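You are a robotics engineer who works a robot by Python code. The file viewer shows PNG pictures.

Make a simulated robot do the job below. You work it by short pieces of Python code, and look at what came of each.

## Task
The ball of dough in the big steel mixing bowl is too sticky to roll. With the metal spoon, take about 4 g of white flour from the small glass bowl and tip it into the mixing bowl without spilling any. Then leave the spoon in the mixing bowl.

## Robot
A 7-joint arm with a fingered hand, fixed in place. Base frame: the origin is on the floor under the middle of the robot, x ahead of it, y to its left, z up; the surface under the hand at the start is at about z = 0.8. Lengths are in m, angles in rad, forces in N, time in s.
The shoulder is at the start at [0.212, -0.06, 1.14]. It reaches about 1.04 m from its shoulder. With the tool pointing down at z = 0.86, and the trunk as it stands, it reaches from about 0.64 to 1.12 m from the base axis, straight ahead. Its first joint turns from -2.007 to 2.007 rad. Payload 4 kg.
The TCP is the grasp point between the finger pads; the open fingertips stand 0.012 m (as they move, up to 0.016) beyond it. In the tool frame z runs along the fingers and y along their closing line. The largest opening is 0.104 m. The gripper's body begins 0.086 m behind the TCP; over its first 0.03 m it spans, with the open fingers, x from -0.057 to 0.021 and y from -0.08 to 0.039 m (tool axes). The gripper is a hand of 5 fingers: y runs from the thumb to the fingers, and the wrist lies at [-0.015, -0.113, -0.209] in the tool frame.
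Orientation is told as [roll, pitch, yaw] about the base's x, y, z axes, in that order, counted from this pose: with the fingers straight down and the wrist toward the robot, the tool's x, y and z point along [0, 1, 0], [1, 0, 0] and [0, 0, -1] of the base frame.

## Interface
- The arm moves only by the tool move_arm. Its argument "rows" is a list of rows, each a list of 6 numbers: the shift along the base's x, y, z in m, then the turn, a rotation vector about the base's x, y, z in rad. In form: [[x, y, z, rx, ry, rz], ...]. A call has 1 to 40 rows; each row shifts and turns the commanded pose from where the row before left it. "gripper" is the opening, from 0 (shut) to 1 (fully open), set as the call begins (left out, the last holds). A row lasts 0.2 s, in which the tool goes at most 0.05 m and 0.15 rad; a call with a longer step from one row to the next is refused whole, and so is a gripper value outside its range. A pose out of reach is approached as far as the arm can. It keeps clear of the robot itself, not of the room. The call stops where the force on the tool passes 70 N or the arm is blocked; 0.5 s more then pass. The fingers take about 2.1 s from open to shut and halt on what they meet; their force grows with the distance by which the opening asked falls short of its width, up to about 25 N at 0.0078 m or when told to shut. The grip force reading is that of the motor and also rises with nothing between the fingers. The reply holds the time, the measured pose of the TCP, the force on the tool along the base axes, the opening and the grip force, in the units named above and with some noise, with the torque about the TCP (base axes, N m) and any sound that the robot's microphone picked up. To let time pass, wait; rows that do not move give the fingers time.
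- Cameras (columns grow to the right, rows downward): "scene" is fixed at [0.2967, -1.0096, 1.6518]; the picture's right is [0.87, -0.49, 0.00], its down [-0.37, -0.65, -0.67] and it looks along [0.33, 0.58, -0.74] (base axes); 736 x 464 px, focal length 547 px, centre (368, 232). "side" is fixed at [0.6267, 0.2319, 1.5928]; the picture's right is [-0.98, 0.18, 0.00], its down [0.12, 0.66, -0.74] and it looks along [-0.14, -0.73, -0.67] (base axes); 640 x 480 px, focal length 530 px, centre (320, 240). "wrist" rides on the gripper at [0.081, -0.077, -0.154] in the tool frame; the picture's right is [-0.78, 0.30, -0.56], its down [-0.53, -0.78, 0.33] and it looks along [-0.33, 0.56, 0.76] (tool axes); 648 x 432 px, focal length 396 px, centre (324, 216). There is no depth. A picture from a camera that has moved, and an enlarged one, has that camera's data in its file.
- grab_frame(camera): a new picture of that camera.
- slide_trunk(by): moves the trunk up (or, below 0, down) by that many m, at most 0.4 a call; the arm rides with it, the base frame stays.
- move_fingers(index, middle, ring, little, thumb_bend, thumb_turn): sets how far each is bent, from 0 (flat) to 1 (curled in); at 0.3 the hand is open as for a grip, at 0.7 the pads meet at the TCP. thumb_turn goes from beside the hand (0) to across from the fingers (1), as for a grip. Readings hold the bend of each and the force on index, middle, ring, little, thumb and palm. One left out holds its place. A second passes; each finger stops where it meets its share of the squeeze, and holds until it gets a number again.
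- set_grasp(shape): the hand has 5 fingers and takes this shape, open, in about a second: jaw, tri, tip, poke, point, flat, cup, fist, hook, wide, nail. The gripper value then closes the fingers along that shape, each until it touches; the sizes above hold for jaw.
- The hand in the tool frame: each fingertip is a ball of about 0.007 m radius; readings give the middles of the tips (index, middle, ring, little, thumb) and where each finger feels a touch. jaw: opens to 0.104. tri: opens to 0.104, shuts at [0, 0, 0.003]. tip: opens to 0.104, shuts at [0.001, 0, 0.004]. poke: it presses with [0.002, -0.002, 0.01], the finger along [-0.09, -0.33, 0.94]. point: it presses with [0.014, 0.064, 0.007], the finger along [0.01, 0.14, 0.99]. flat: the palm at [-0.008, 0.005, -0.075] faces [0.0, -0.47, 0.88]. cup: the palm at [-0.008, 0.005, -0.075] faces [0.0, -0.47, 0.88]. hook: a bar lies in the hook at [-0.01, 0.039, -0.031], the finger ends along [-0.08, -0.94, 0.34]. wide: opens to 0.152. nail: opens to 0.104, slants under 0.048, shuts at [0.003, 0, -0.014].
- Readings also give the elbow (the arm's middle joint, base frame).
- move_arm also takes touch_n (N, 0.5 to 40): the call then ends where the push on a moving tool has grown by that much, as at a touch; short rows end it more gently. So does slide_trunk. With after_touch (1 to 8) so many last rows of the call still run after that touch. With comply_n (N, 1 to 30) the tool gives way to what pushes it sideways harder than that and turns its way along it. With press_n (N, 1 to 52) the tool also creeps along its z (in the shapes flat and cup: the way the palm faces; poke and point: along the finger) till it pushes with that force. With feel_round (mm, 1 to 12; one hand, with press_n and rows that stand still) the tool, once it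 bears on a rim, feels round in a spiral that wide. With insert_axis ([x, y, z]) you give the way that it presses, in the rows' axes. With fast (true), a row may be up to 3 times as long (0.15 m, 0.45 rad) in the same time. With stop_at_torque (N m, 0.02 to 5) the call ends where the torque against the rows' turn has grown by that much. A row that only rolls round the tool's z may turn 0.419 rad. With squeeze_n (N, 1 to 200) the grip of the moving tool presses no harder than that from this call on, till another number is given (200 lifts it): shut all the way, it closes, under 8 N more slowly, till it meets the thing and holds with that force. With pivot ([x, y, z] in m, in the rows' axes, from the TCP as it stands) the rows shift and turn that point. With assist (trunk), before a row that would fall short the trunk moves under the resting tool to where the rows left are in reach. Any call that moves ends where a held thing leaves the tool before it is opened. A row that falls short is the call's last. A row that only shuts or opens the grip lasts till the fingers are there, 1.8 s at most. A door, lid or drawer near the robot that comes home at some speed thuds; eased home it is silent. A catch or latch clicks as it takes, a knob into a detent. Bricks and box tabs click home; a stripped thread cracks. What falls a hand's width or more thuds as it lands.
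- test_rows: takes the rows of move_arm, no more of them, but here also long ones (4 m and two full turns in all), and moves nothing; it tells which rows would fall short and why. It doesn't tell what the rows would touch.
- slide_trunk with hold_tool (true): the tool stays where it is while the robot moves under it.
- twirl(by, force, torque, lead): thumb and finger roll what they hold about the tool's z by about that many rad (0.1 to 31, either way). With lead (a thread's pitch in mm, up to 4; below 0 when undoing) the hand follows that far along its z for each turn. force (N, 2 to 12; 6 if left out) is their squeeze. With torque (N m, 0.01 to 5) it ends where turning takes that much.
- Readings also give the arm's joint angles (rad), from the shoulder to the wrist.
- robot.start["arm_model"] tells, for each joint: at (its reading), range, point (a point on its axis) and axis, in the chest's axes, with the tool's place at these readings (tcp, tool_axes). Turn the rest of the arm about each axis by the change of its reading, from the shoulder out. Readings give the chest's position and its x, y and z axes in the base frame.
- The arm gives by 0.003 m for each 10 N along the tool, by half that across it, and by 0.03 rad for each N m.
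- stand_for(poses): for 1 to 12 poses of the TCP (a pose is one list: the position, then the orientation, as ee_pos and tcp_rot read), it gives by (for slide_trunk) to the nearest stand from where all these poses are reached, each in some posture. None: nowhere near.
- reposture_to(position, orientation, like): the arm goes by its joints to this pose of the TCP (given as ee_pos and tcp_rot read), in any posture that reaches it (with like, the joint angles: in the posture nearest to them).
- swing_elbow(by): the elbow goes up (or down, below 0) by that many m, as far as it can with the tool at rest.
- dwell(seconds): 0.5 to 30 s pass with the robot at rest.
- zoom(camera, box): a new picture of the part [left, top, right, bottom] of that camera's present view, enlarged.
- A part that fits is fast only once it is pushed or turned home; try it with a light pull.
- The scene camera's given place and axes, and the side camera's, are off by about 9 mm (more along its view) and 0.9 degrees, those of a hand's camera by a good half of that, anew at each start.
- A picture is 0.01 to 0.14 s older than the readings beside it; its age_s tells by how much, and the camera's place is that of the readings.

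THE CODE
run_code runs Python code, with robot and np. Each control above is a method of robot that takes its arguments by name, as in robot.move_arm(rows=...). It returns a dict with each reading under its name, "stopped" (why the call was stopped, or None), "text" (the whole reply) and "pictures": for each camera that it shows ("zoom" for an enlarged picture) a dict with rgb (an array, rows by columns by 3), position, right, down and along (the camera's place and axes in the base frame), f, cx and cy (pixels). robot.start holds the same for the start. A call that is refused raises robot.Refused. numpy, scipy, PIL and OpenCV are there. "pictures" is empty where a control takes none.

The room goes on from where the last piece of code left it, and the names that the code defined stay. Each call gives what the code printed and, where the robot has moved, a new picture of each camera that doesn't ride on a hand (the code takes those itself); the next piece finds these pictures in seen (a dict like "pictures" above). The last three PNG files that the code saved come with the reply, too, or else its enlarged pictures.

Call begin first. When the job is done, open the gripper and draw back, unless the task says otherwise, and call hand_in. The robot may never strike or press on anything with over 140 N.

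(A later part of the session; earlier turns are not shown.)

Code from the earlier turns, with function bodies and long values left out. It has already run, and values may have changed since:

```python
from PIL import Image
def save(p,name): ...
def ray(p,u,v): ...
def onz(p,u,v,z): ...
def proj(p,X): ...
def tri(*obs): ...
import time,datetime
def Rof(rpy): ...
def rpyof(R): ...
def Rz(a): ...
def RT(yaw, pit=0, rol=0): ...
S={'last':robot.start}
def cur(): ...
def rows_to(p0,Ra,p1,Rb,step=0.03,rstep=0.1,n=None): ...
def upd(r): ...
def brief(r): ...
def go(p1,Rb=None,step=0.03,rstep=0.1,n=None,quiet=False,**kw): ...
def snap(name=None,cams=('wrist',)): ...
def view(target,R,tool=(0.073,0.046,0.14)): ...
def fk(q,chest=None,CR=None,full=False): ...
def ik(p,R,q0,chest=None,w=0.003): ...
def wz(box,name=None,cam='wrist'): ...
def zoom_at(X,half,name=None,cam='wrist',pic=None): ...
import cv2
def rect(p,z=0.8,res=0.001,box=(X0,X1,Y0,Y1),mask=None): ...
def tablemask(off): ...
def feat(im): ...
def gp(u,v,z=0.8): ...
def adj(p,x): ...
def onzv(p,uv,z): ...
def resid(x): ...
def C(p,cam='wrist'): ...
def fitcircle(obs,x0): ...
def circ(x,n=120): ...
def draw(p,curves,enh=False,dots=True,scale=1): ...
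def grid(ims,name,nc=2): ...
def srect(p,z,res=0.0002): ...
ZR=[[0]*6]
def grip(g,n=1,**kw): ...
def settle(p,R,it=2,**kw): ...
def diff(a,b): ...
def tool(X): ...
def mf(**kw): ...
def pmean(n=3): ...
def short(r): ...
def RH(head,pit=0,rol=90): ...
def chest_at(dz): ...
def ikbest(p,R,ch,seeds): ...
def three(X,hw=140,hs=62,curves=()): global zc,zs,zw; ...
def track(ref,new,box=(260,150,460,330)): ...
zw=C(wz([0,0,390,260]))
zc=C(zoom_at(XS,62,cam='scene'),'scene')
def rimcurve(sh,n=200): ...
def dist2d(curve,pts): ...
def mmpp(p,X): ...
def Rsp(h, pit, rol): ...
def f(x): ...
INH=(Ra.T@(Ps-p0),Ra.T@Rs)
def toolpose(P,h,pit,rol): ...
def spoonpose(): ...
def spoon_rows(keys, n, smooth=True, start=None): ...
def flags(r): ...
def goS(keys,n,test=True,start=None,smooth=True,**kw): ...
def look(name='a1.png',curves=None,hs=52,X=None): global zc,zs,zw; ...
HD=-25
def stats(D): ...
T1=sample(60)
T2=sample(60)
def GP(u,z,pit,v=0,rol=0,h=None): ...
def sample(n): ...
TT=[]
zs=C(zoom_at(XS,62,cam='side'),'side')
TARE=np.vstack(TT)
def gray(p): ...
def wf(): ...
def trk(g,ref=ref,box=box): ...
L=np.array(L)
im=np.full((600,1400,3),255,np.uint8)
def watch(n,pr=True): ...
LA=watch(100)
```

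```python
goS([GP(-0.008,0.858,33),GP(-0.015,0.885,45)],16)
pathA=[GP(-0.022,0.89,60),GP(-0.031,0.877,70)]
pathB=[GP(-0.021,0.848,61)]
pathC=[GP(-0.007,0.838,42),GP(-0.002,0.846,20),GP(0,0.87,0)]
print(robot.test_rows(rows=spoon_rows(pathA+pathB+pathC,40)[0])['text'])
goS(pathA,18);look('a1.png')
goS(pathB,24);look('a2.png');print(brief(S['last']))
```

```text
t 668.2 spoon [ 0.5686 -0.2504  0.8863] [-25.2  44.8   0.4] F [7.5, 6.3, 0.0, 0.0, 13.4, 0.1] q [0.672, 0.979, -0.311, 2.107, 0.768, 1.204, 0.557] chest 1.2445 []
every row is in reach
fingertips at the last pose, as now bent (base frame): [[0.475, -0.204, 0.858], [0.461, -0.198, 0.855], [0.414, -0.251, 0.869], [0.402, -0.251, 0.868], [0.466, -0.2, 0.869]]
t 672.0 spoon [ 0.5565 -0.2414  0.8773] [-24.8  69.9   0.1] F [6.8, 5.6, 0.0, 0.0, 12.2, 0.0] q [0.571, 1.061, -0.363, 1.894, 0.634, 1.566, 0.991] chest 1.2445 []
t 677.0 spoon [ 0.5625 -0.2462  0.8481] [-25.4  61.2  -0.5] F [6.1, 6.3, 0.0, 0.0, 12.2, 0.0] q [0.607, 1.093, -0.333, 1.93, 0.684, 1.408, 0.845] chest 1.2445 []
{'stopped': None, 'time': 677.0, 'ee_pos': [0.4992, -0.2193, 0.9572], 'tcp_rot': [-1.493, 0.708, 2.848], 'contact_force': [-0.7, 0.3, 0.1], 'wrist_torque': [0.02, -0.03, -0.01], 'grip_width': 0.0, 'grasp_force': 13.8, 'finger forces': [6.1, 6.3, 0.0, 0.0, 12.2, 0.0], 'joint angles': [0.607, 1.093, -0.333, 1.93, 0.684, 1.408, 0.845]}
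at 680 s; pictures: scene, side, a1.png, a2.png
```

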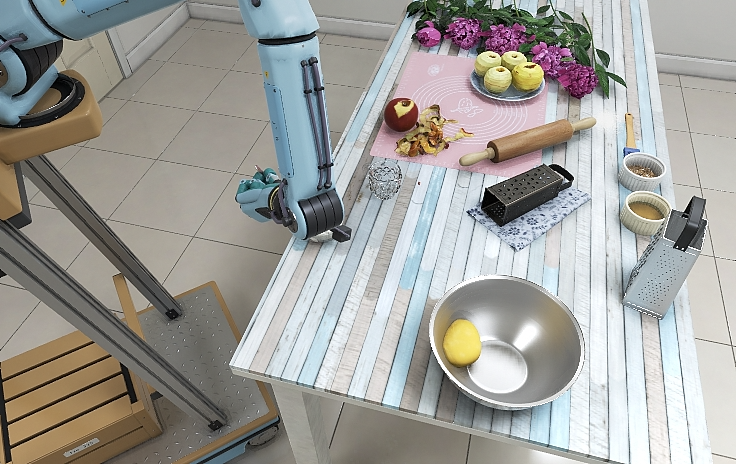

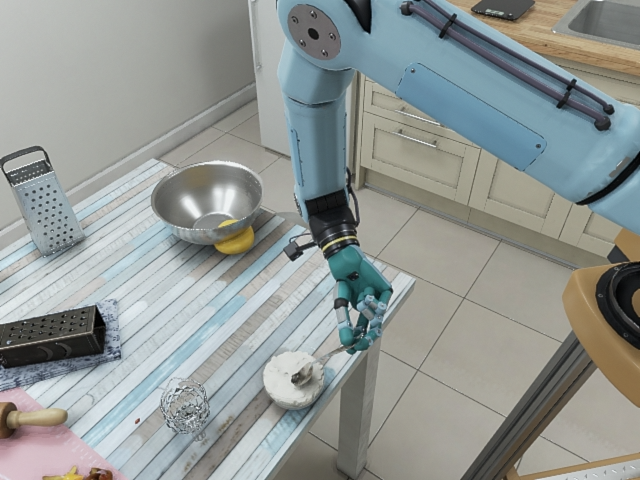

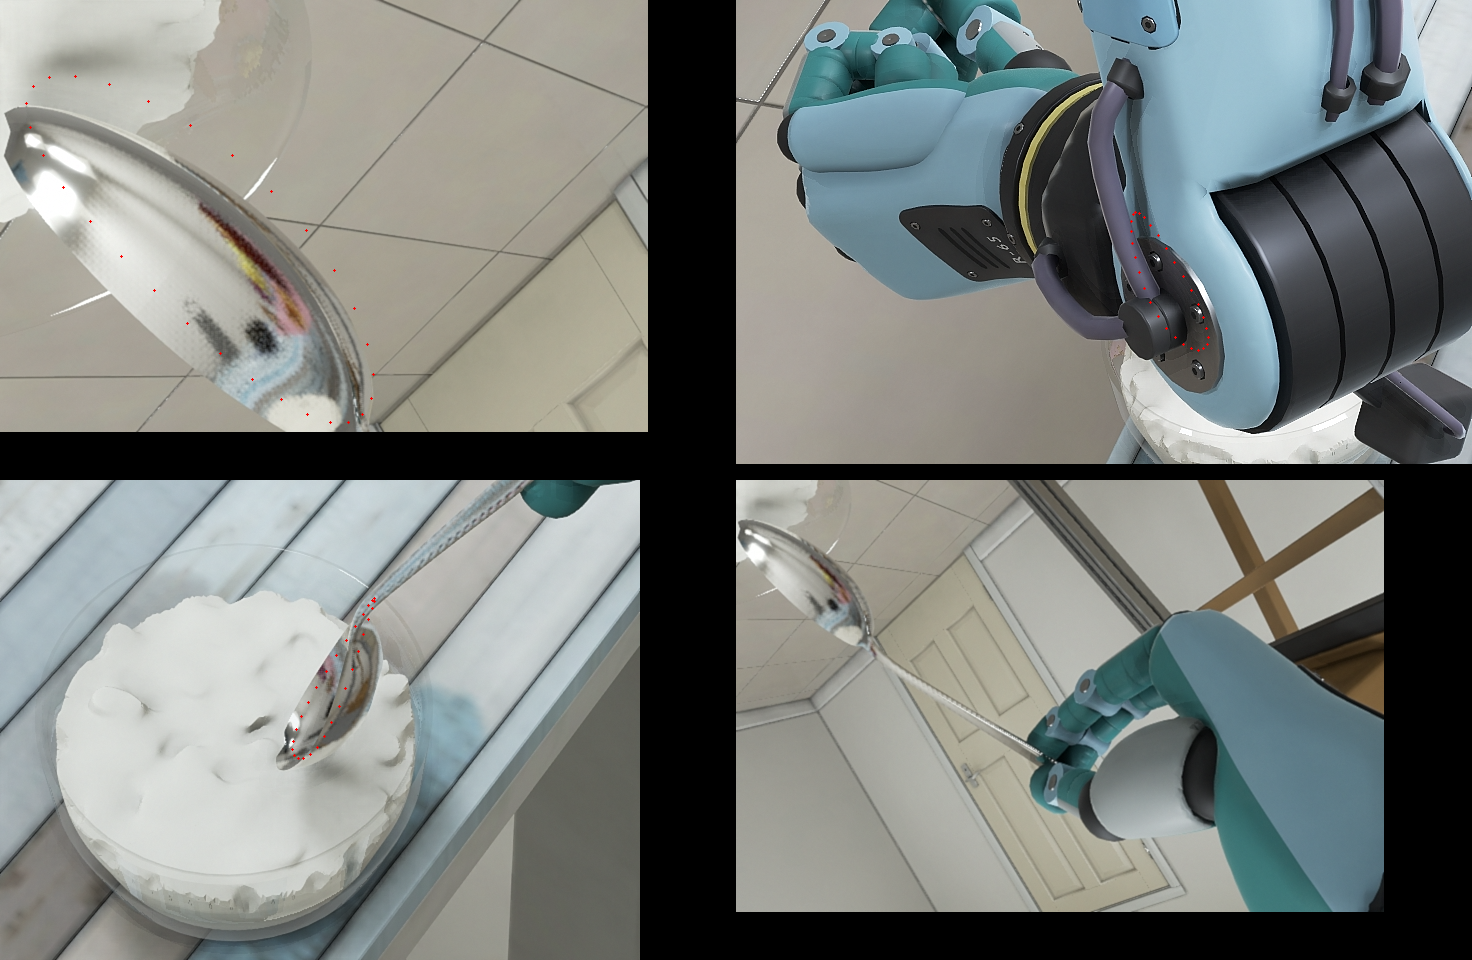

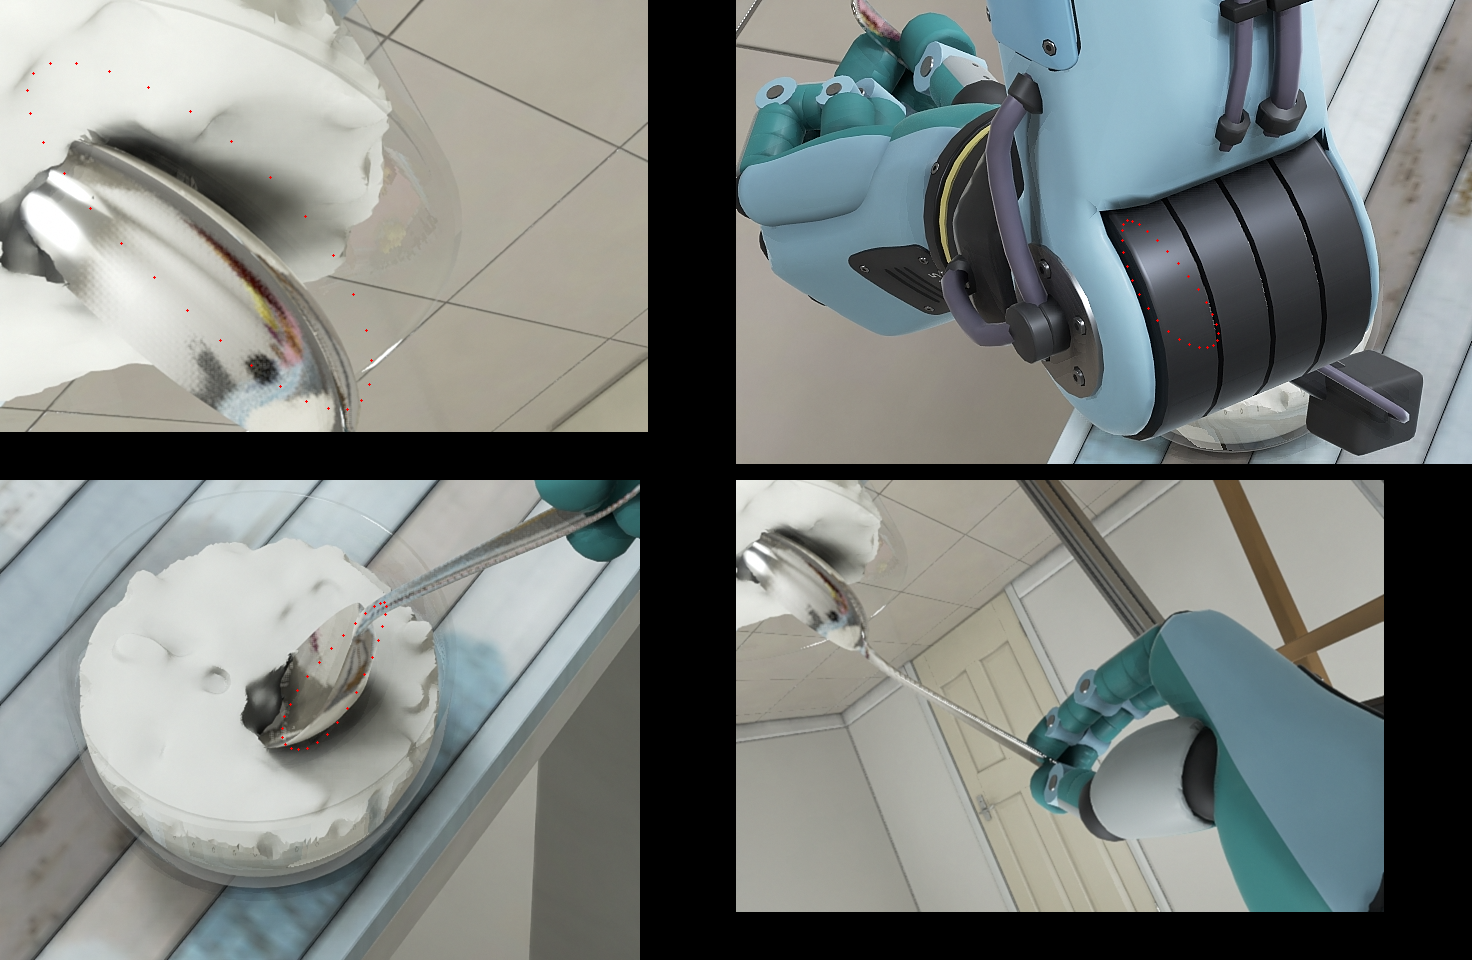

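```python
goS([GP(-0.016,0.839,53),GP(-0.008,0.834,42)],26);look('a1.png');print(brief(S['last']))
```

```text
t 688.8 spoon [ 0.5766 -0.2527  0.8323] [-24.8  41.9  -0.1] F [6.5, 6.4, 0.1, 0.0, 12.9, 0.1] q [0.705, 1.094, -0.262, 2.051, 0.824, 1.115, 0.478] chest 1.2419 []
{'stopped': None, 'time': 688.8, 'ee_pos': [0.4838, -0.2128, 0.9125], 'tcp_rot': [-1.406, 1.041, 2.92], 'contact_force': [-0.7, 0.0, -0.7], 'wrist_torque': [-0.04, -0.01, -0.02], 'grip_width': 0.0, 'grasp_force': 14.0, 'finger forces': [6.5, 6.4, 0.1, 0.0, 12.9, 0.1], 'joint angles': [0.705, 1.094, -0.262, 2.051, 0.824, 1.115, 0.478]}
at 692 s; pictures: scene, side, a1.png
```

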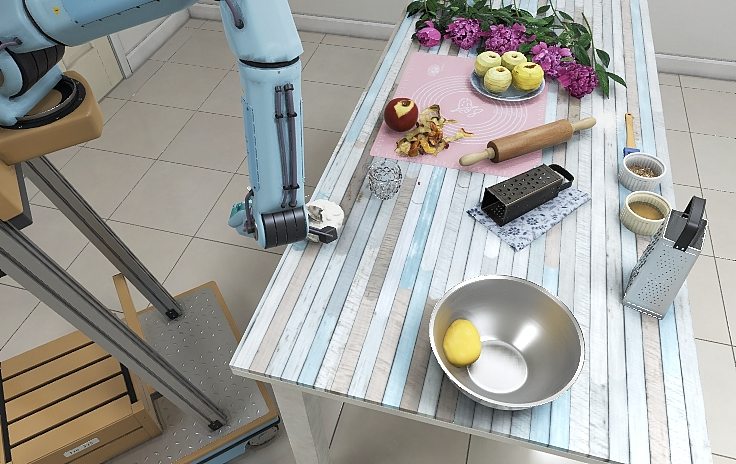

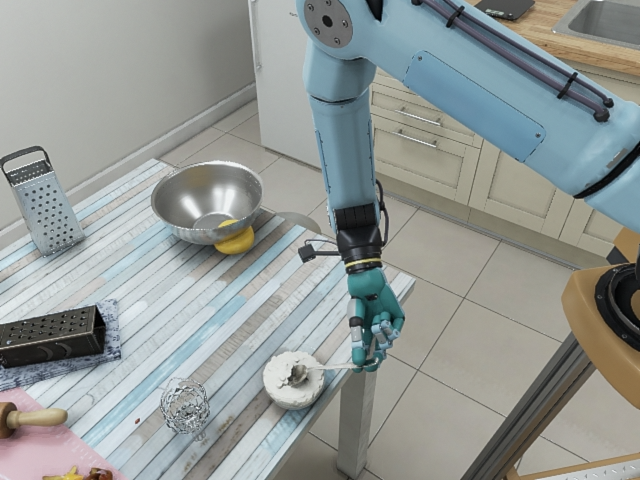

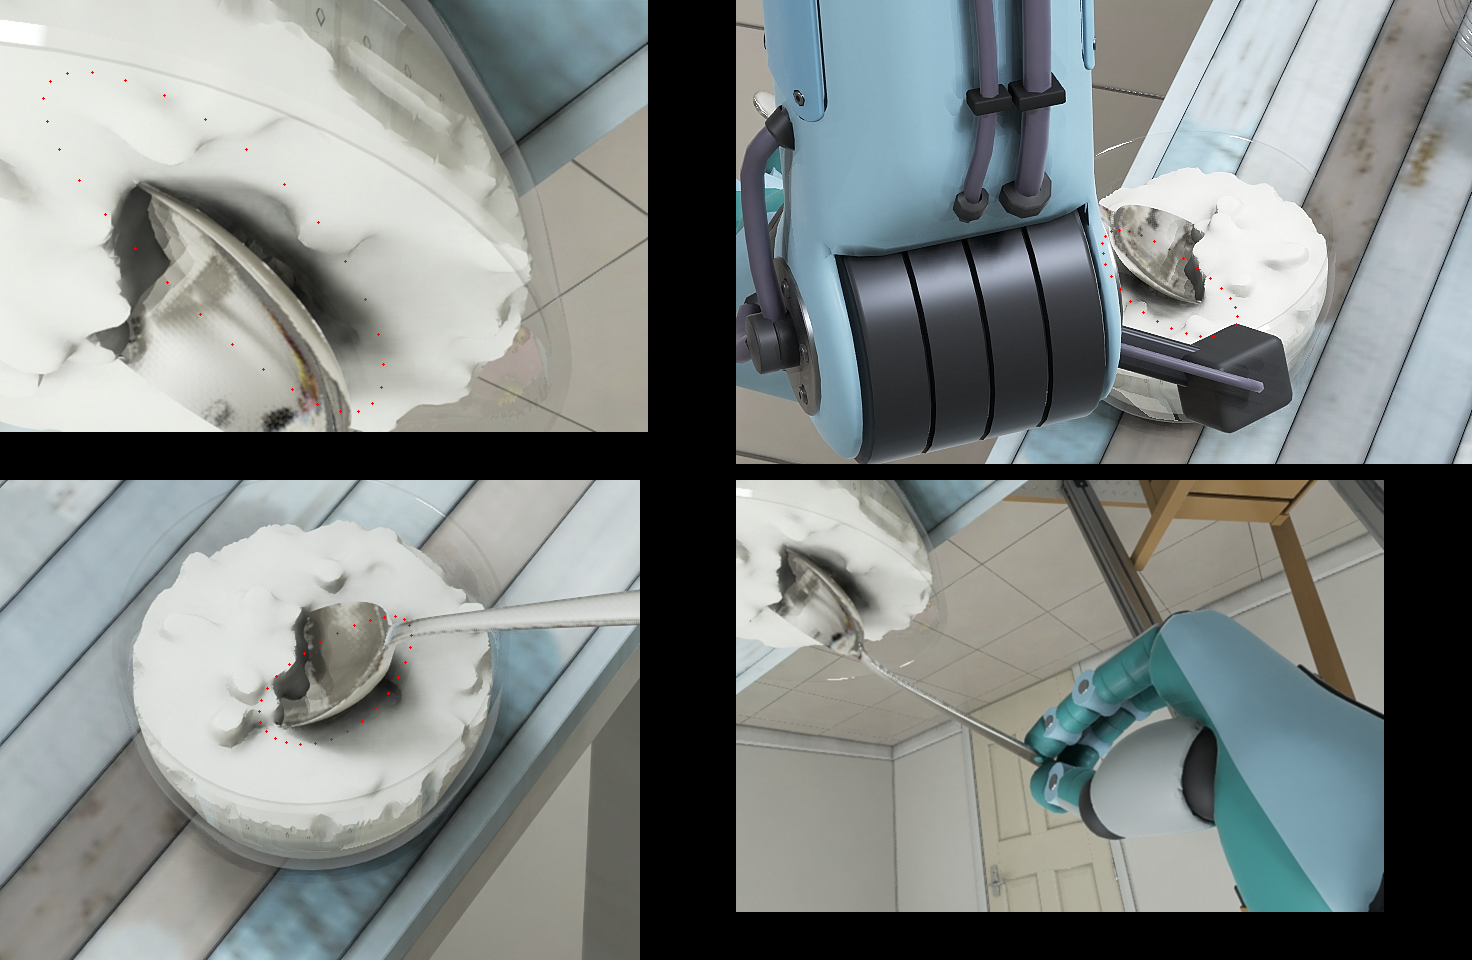

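```python
goS([GP(-0.001,0.835,31),GP(0.0,0.845,16)],26);look('a1.png')
goS([GP(0.0,0.858,5),GP(0,0.872,0)],24);upd(robot.dwell(seconds=1));look('a2.png',curves=[])
```

```text
t 700.3 spoon [ 0.5853 -0.2546  0.8464] [-25.2  16.2   0.1] F [9.2, 5.7, 0.0, 0.0, 14.5, 0.1] q [0.953, 1.138, -0.084, 2.19, 1.124, 0.796, -0.176] chest 1.2436 []
t 709.0 spoon [ 0.5807 -0.2561  0.8719] [-24.9   0.1   0. ] F [8.7, 5.8, 0.1, 0.1, 14.2, 0.0] q [1.147, 1.187, 0.033, 2.238, 1.311, 0.698, -0.642] chest 1.2437 []
at 710 s; pictures: scene, side, a1.png, a2.png
```

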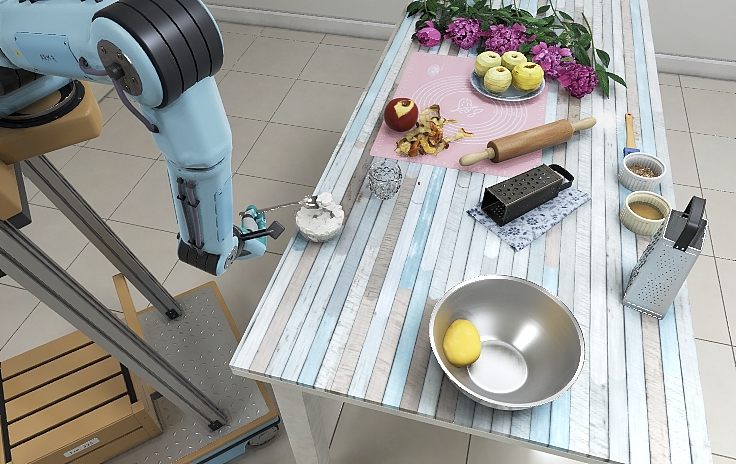

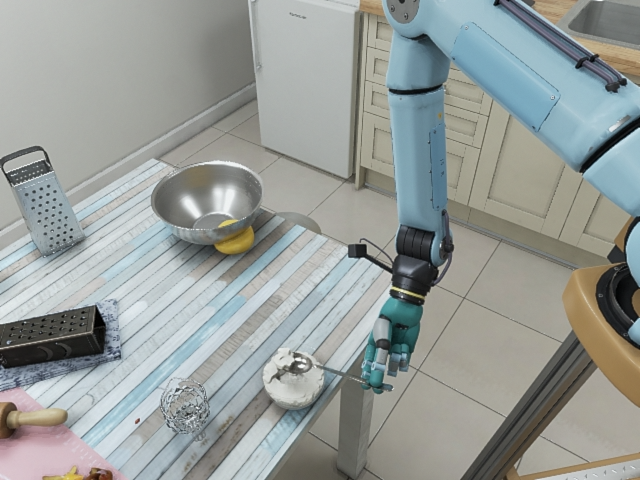

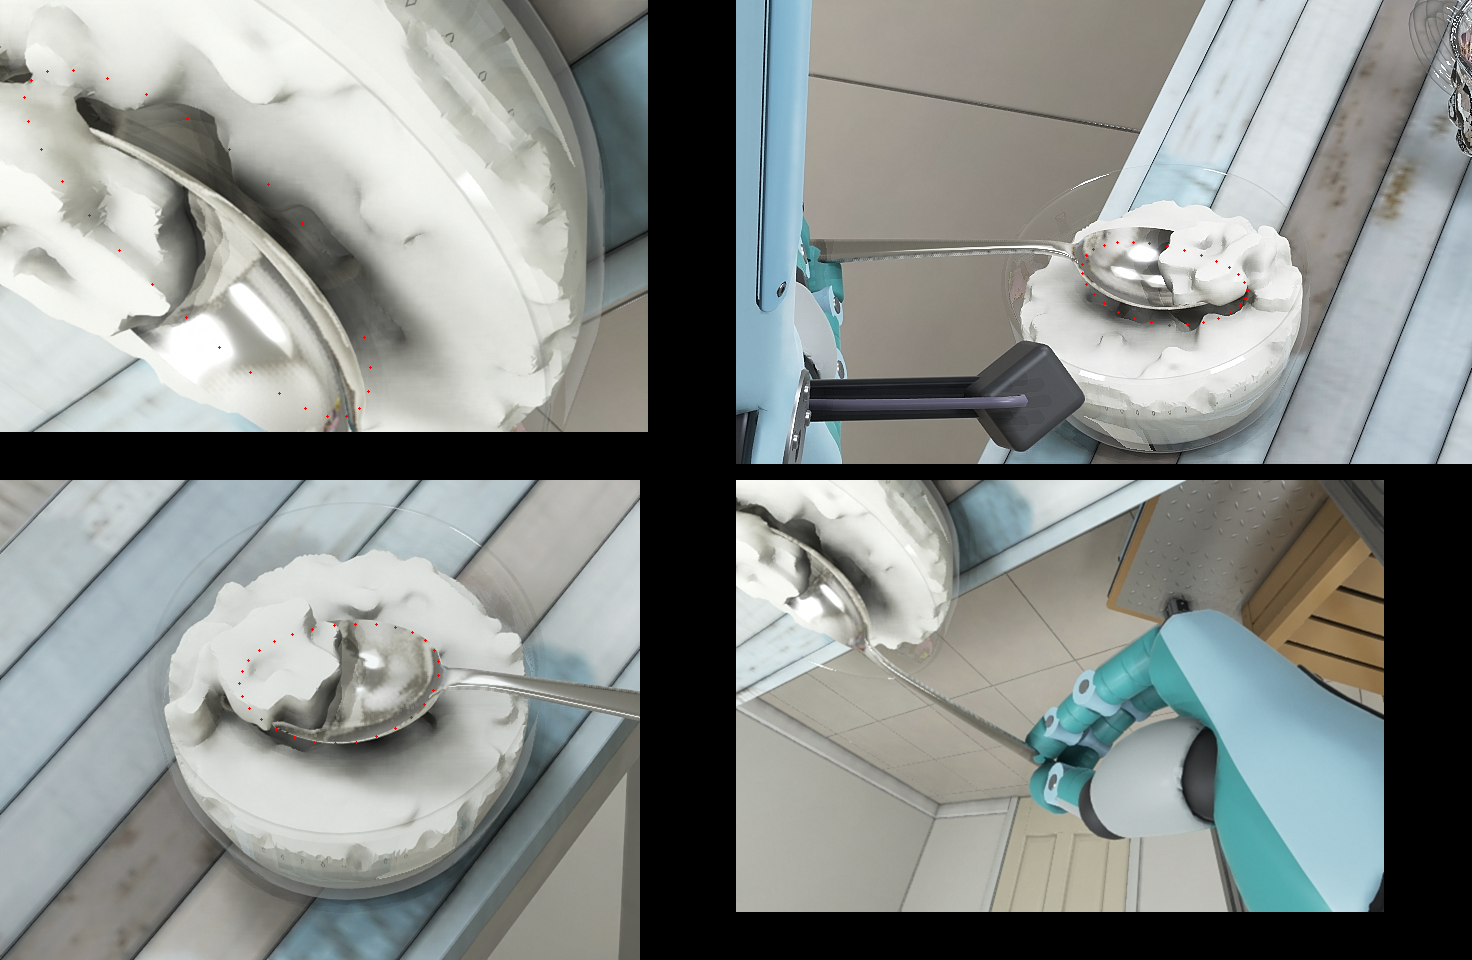

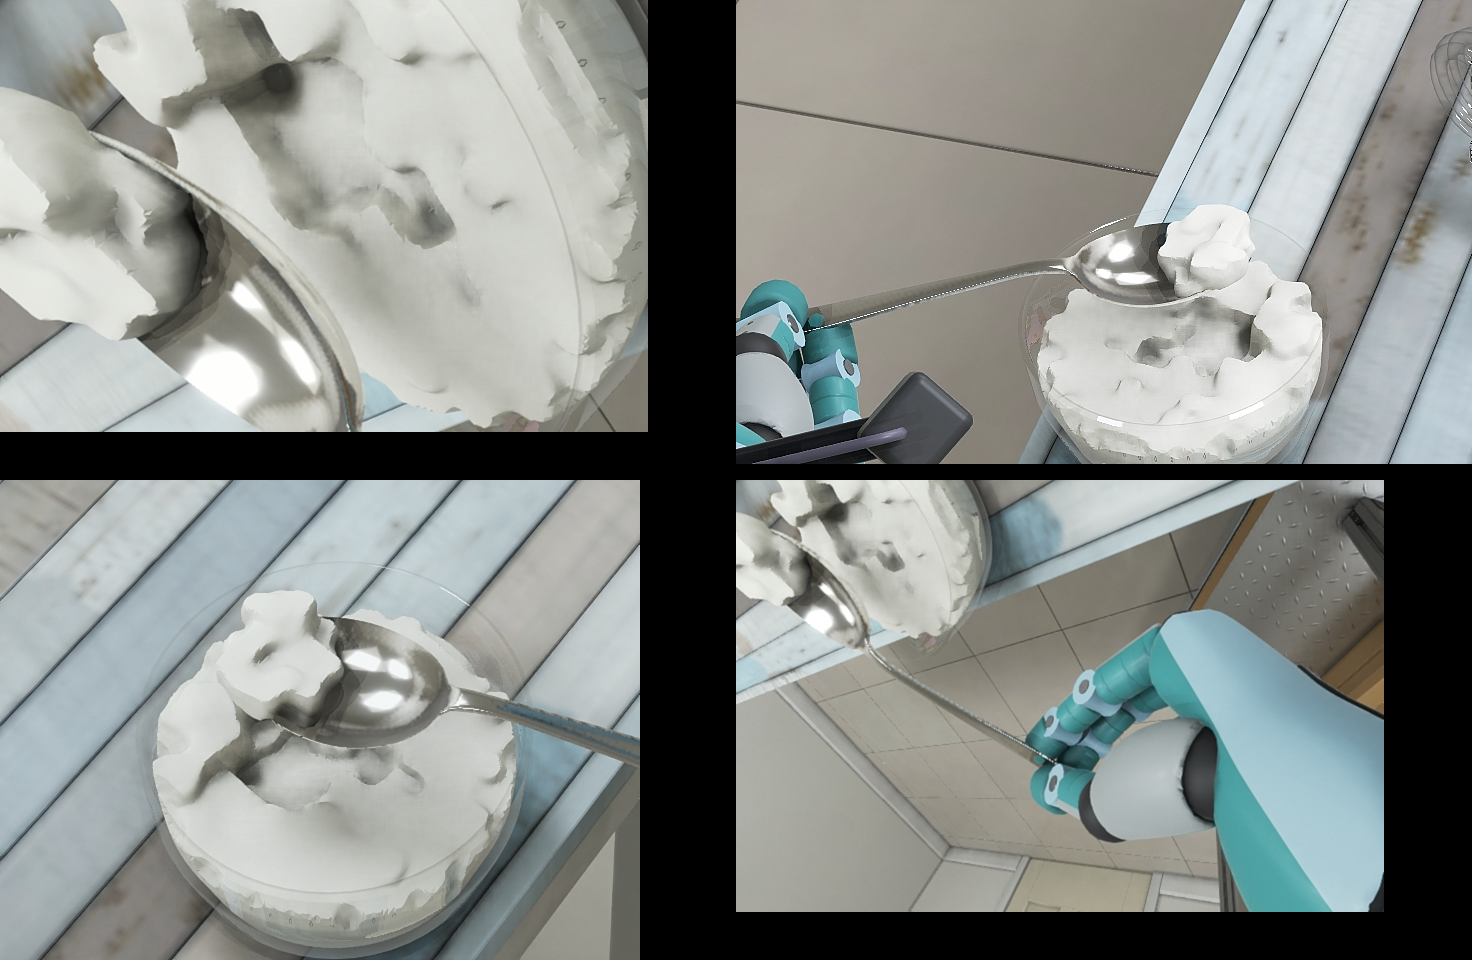

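```python
goS([GP(-0.013,0.876,-3)],14)
upd(robot.dwell(seconds=1))
def clump(name):
    global zw,zc,zs
    P,e=spoonpose();X=P+Rsp(*e)@np.array([0.008,0,0.008])
    zw=C(wz([0,10,195,140]));zc=C(zoom_at(X,62,cam='scene'),'scene');zs=C(zoom_at(X,54,cam='side'),'side')
    def crop(p,h=110):
        u,v=proj(p,X).astype(int);im=np.asarray(p['rgb']).astype(np.uint8)[max(0,v-h):v+h,max(0,u-int(h*1.3)):u+int(h*1.3)]
        return cv2.resize(im,None,fx=2.2,fy=2.2,interpolation=cv2.INTER_CUBIC)
    ims=[np.asarray(zw['rgb']).astype(np.uint8),crop(zc),crop(zs,115)]
    if name: grid(ims,name,3)
    return ims
i0=clump(None)
t0=time.time();LD=[sample(150)];stats(LD[0]);print(time.time()-t0)
i1=clump(None);grid(i0+i1,'a1.png',3)
```

```text
t 712.9 spoon [ 0.5734 -0.2511  0.8757] [-25.   -3.    0.1] F [7.9, 6.0, 0.0, 0.1, 13.4, 0.0] q [1.197, 1.21, 0.056, 2.264, 1.367, 0.679, -0.778] chest 1.2437 []
n 150 dt 45.6 Fz -0.4425+-0.0234 Twrist 0.0431+-0.0016 Tfing 0.0467+-0.0007 idx 8.7080+-0.0321 mid 5.2153+-0.0386 th 13.5353+-0.0435 x [ 0.0094 -0.0081 -0.0005] z [0.0039 0.0036 0.0031]
67.29707193374634
at 760 s; pictures: scene, side, a1.png
```

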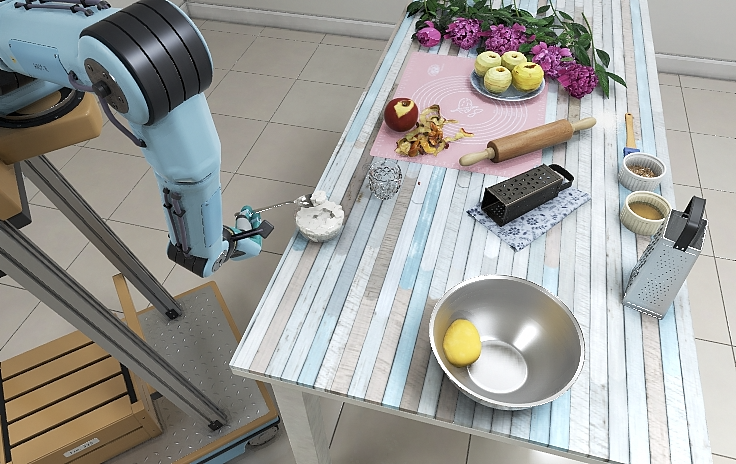

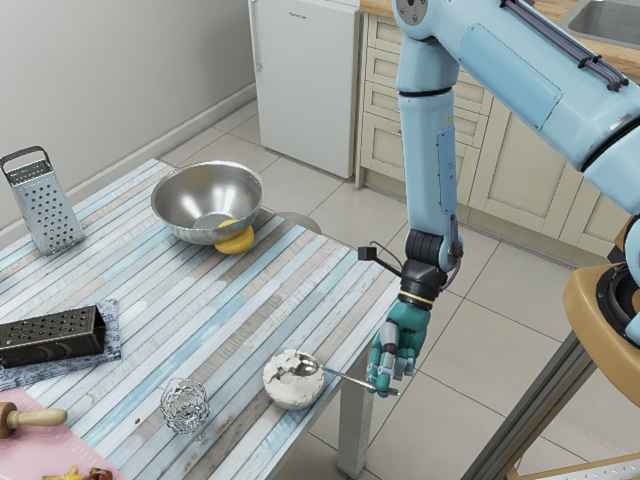

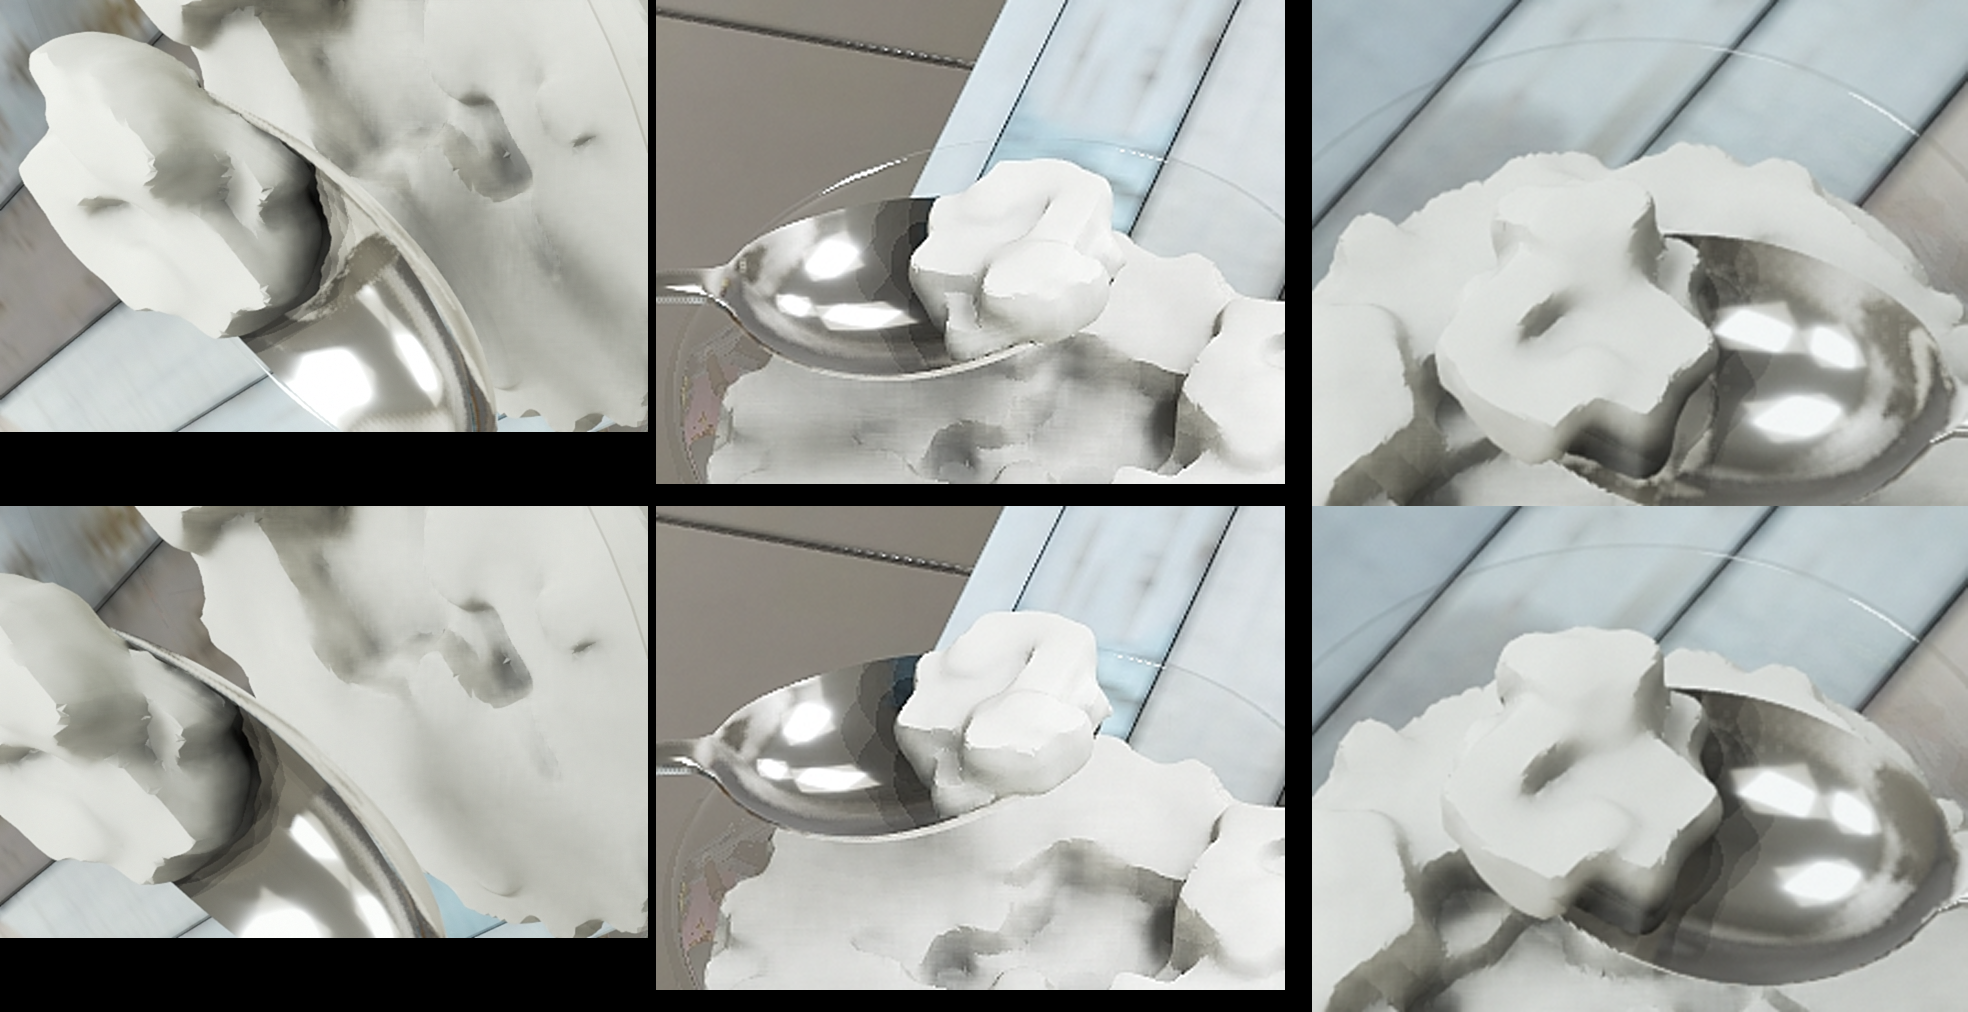

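```python
p0,Ra=cur();P,e=spoonpose();XS=p0+Ra@np.array([0.062,0.01,0.003])
zw=C(wz([0,0,390,260]));zc=C(zoom_at(XS,66,cam='scene'),'scene');zs=C(zoom_at(XS,68,cam='side'),'side')
for a,n in ((zw,'a1.png'),(zc,'a2.png'),(zs,'a3.png')): Image.fromarray(draw(a,[],scale=2)).save(n)
```

```text
at 760 s; pictures: a1.png, a2.png, a3.png
```

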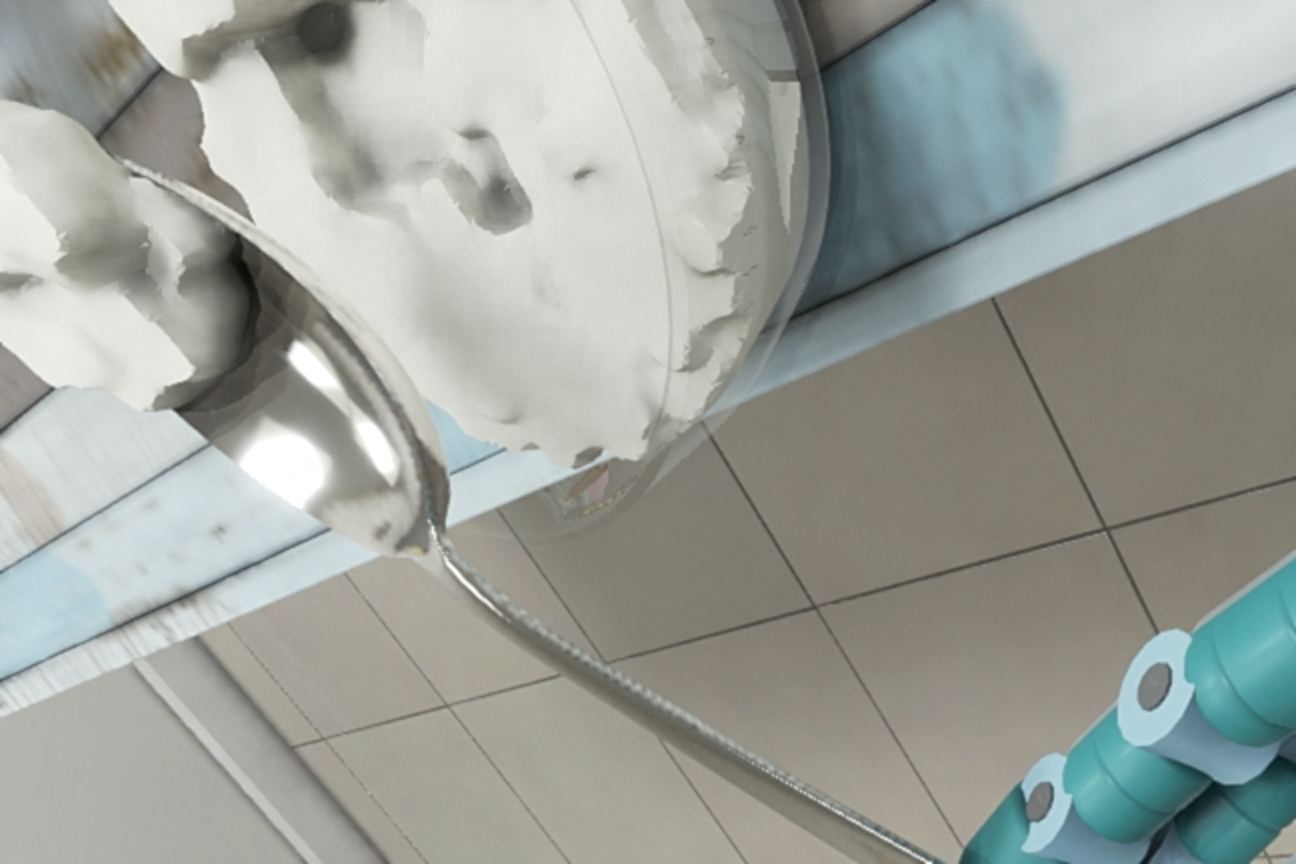

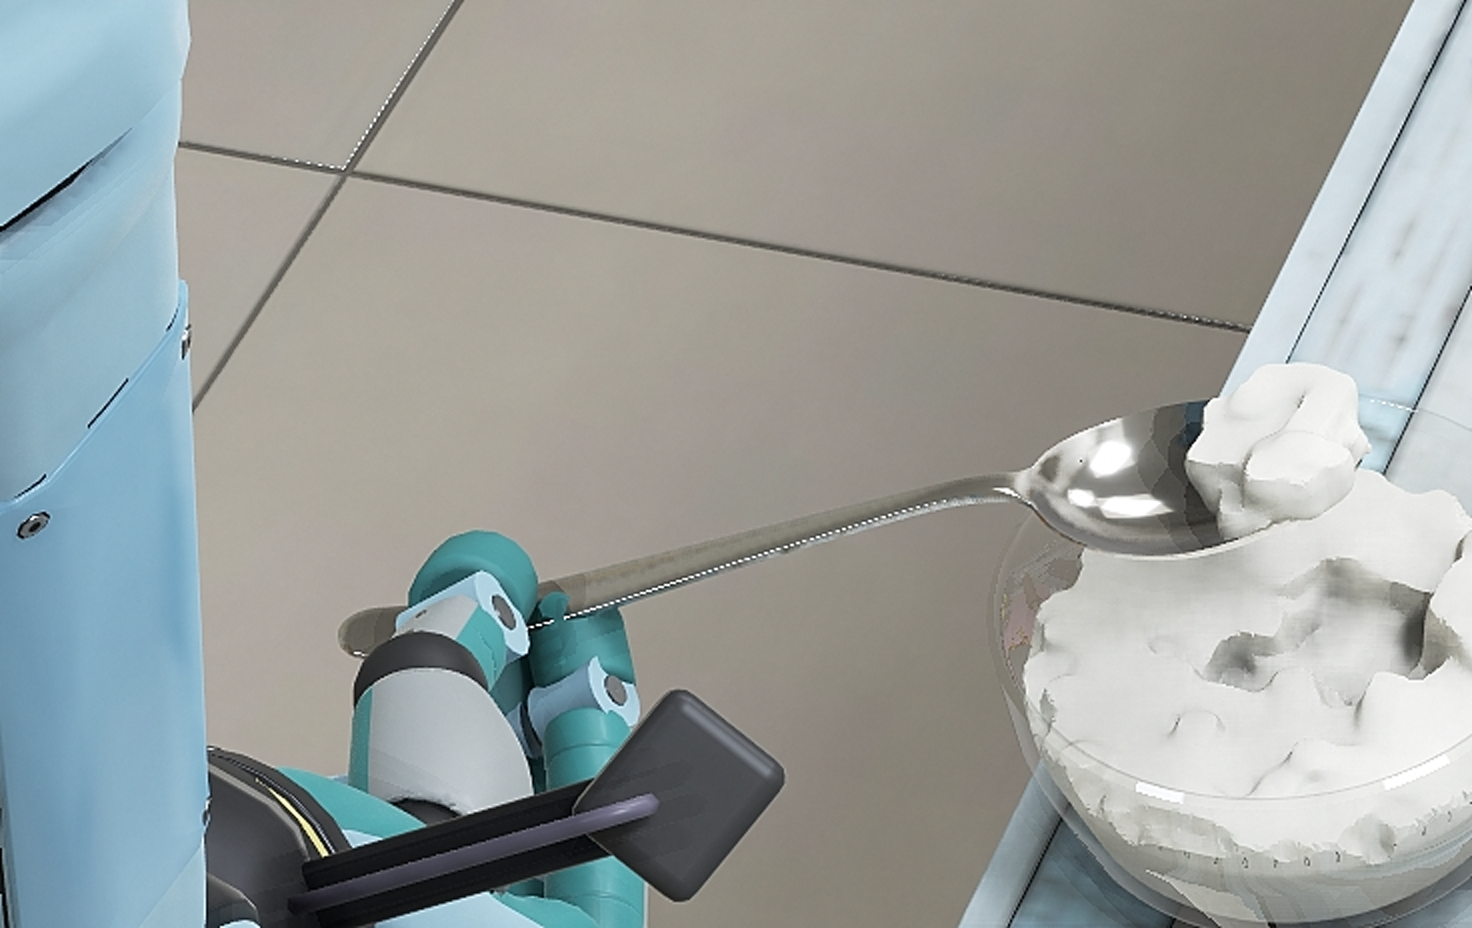

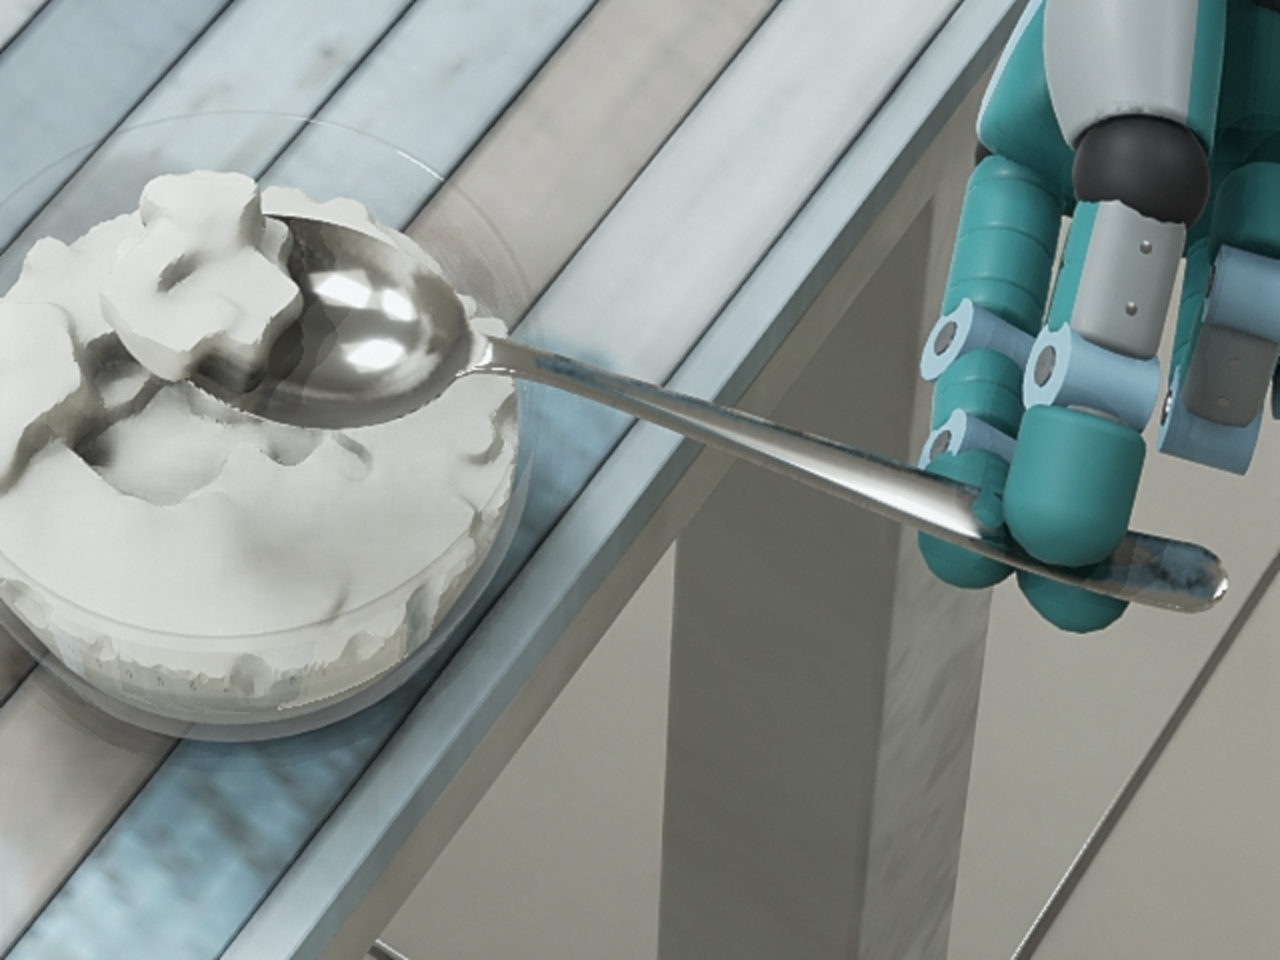

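```python
Pn,er=tri((zw,428/2,548/2),(zc,1028/2,486/2),(zs,478/2,353/2));print('neck',Ra.T@(Pn-p0),er, 'was',INH[0]+INH[1]@np.array([-0.0313,0.0003,0.004]))
Pe,er=tri((zc,338/2,633/2),(zs,1228/2,588/2));print('end',Ra.T@(Pe-p0),er,'was',INH[0]+INH[1]@np.array([-0.1598,0,-0.0094]))
ims=[]
for k in range(2):
    D=sample(200);stats(D);LD.append(D);ims+=clump(None)
stats(np.vstack(LD));stats(np.vstack([T1,T2,TARE]));grid(ims,'a1.png',3)
left=Rsp(HD,0,0)[:,1];print('extra tare',(np.vstack([L_[:,7:10] for L_ in (LA,)])@left).mean(),LA[:,12].mean())
```

```text
neck [0.0971 0.004  0.0065] [0.0004, 0.0006, 0.0009] was [0.0978 0.0086 0.0022]
end [-0.0319 -0.0072  0.0057] [0.0001, 0.0001] was [-0.0307 -0.0051  0.0028]
n 200 dt 63.1 Fz -0.5116+-0.0205 Twrist 0.0456+-0.0013 Tfing 0.0444+-0.0006 idx 8.5475+-0.0355 mid 5.0355+-0.0263 th 13.0340+-0.0490 x [ 0.0088 -0.0079 -0.0007] z [0.004  0.0038 0.0035]
n 200 dt 61.2 Fz -0.4714+-0.0212 Twrist 0.0475+-0.0014 Tfing 0.0429+-0.0006 idx 8.1715+-0.0315 mid 5.0300+-0.0246 th 12.6620+-0.0394 x [ 0.0091 -0.0082 -0.0007] z [0.0039 0.0039 0.004 ]
n 550 dt 170.5 Fz -0.4781+-0.0125 Twrist 0.0456+-0.0008 Tfing 0.0445+-0.0004 idx 8.4545+-0.0215 mid 5.0825+-0.0171 th 13.0355+-0.0296 x [ 0.0091 -0.008  -0.0006] z [0.004  0.0038 0.0036]
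n 570 dt 187.6 Fz -0.4286+-0.0146 Twrist 0.0445+-0.0009 Tfing 0.0376+-0.0004 idx 8.1321+-0.0135 mid 5.3719+-0.0153 th 12.9961+-0.0149 x [ 0.0088 -0.0084 -0.0008] z [0.0036 0.0031 0.003 ]
extra tare 0.042597204475617406 -0.46619999999999995
at 885 s; pictures: scene, side, a1.png
```

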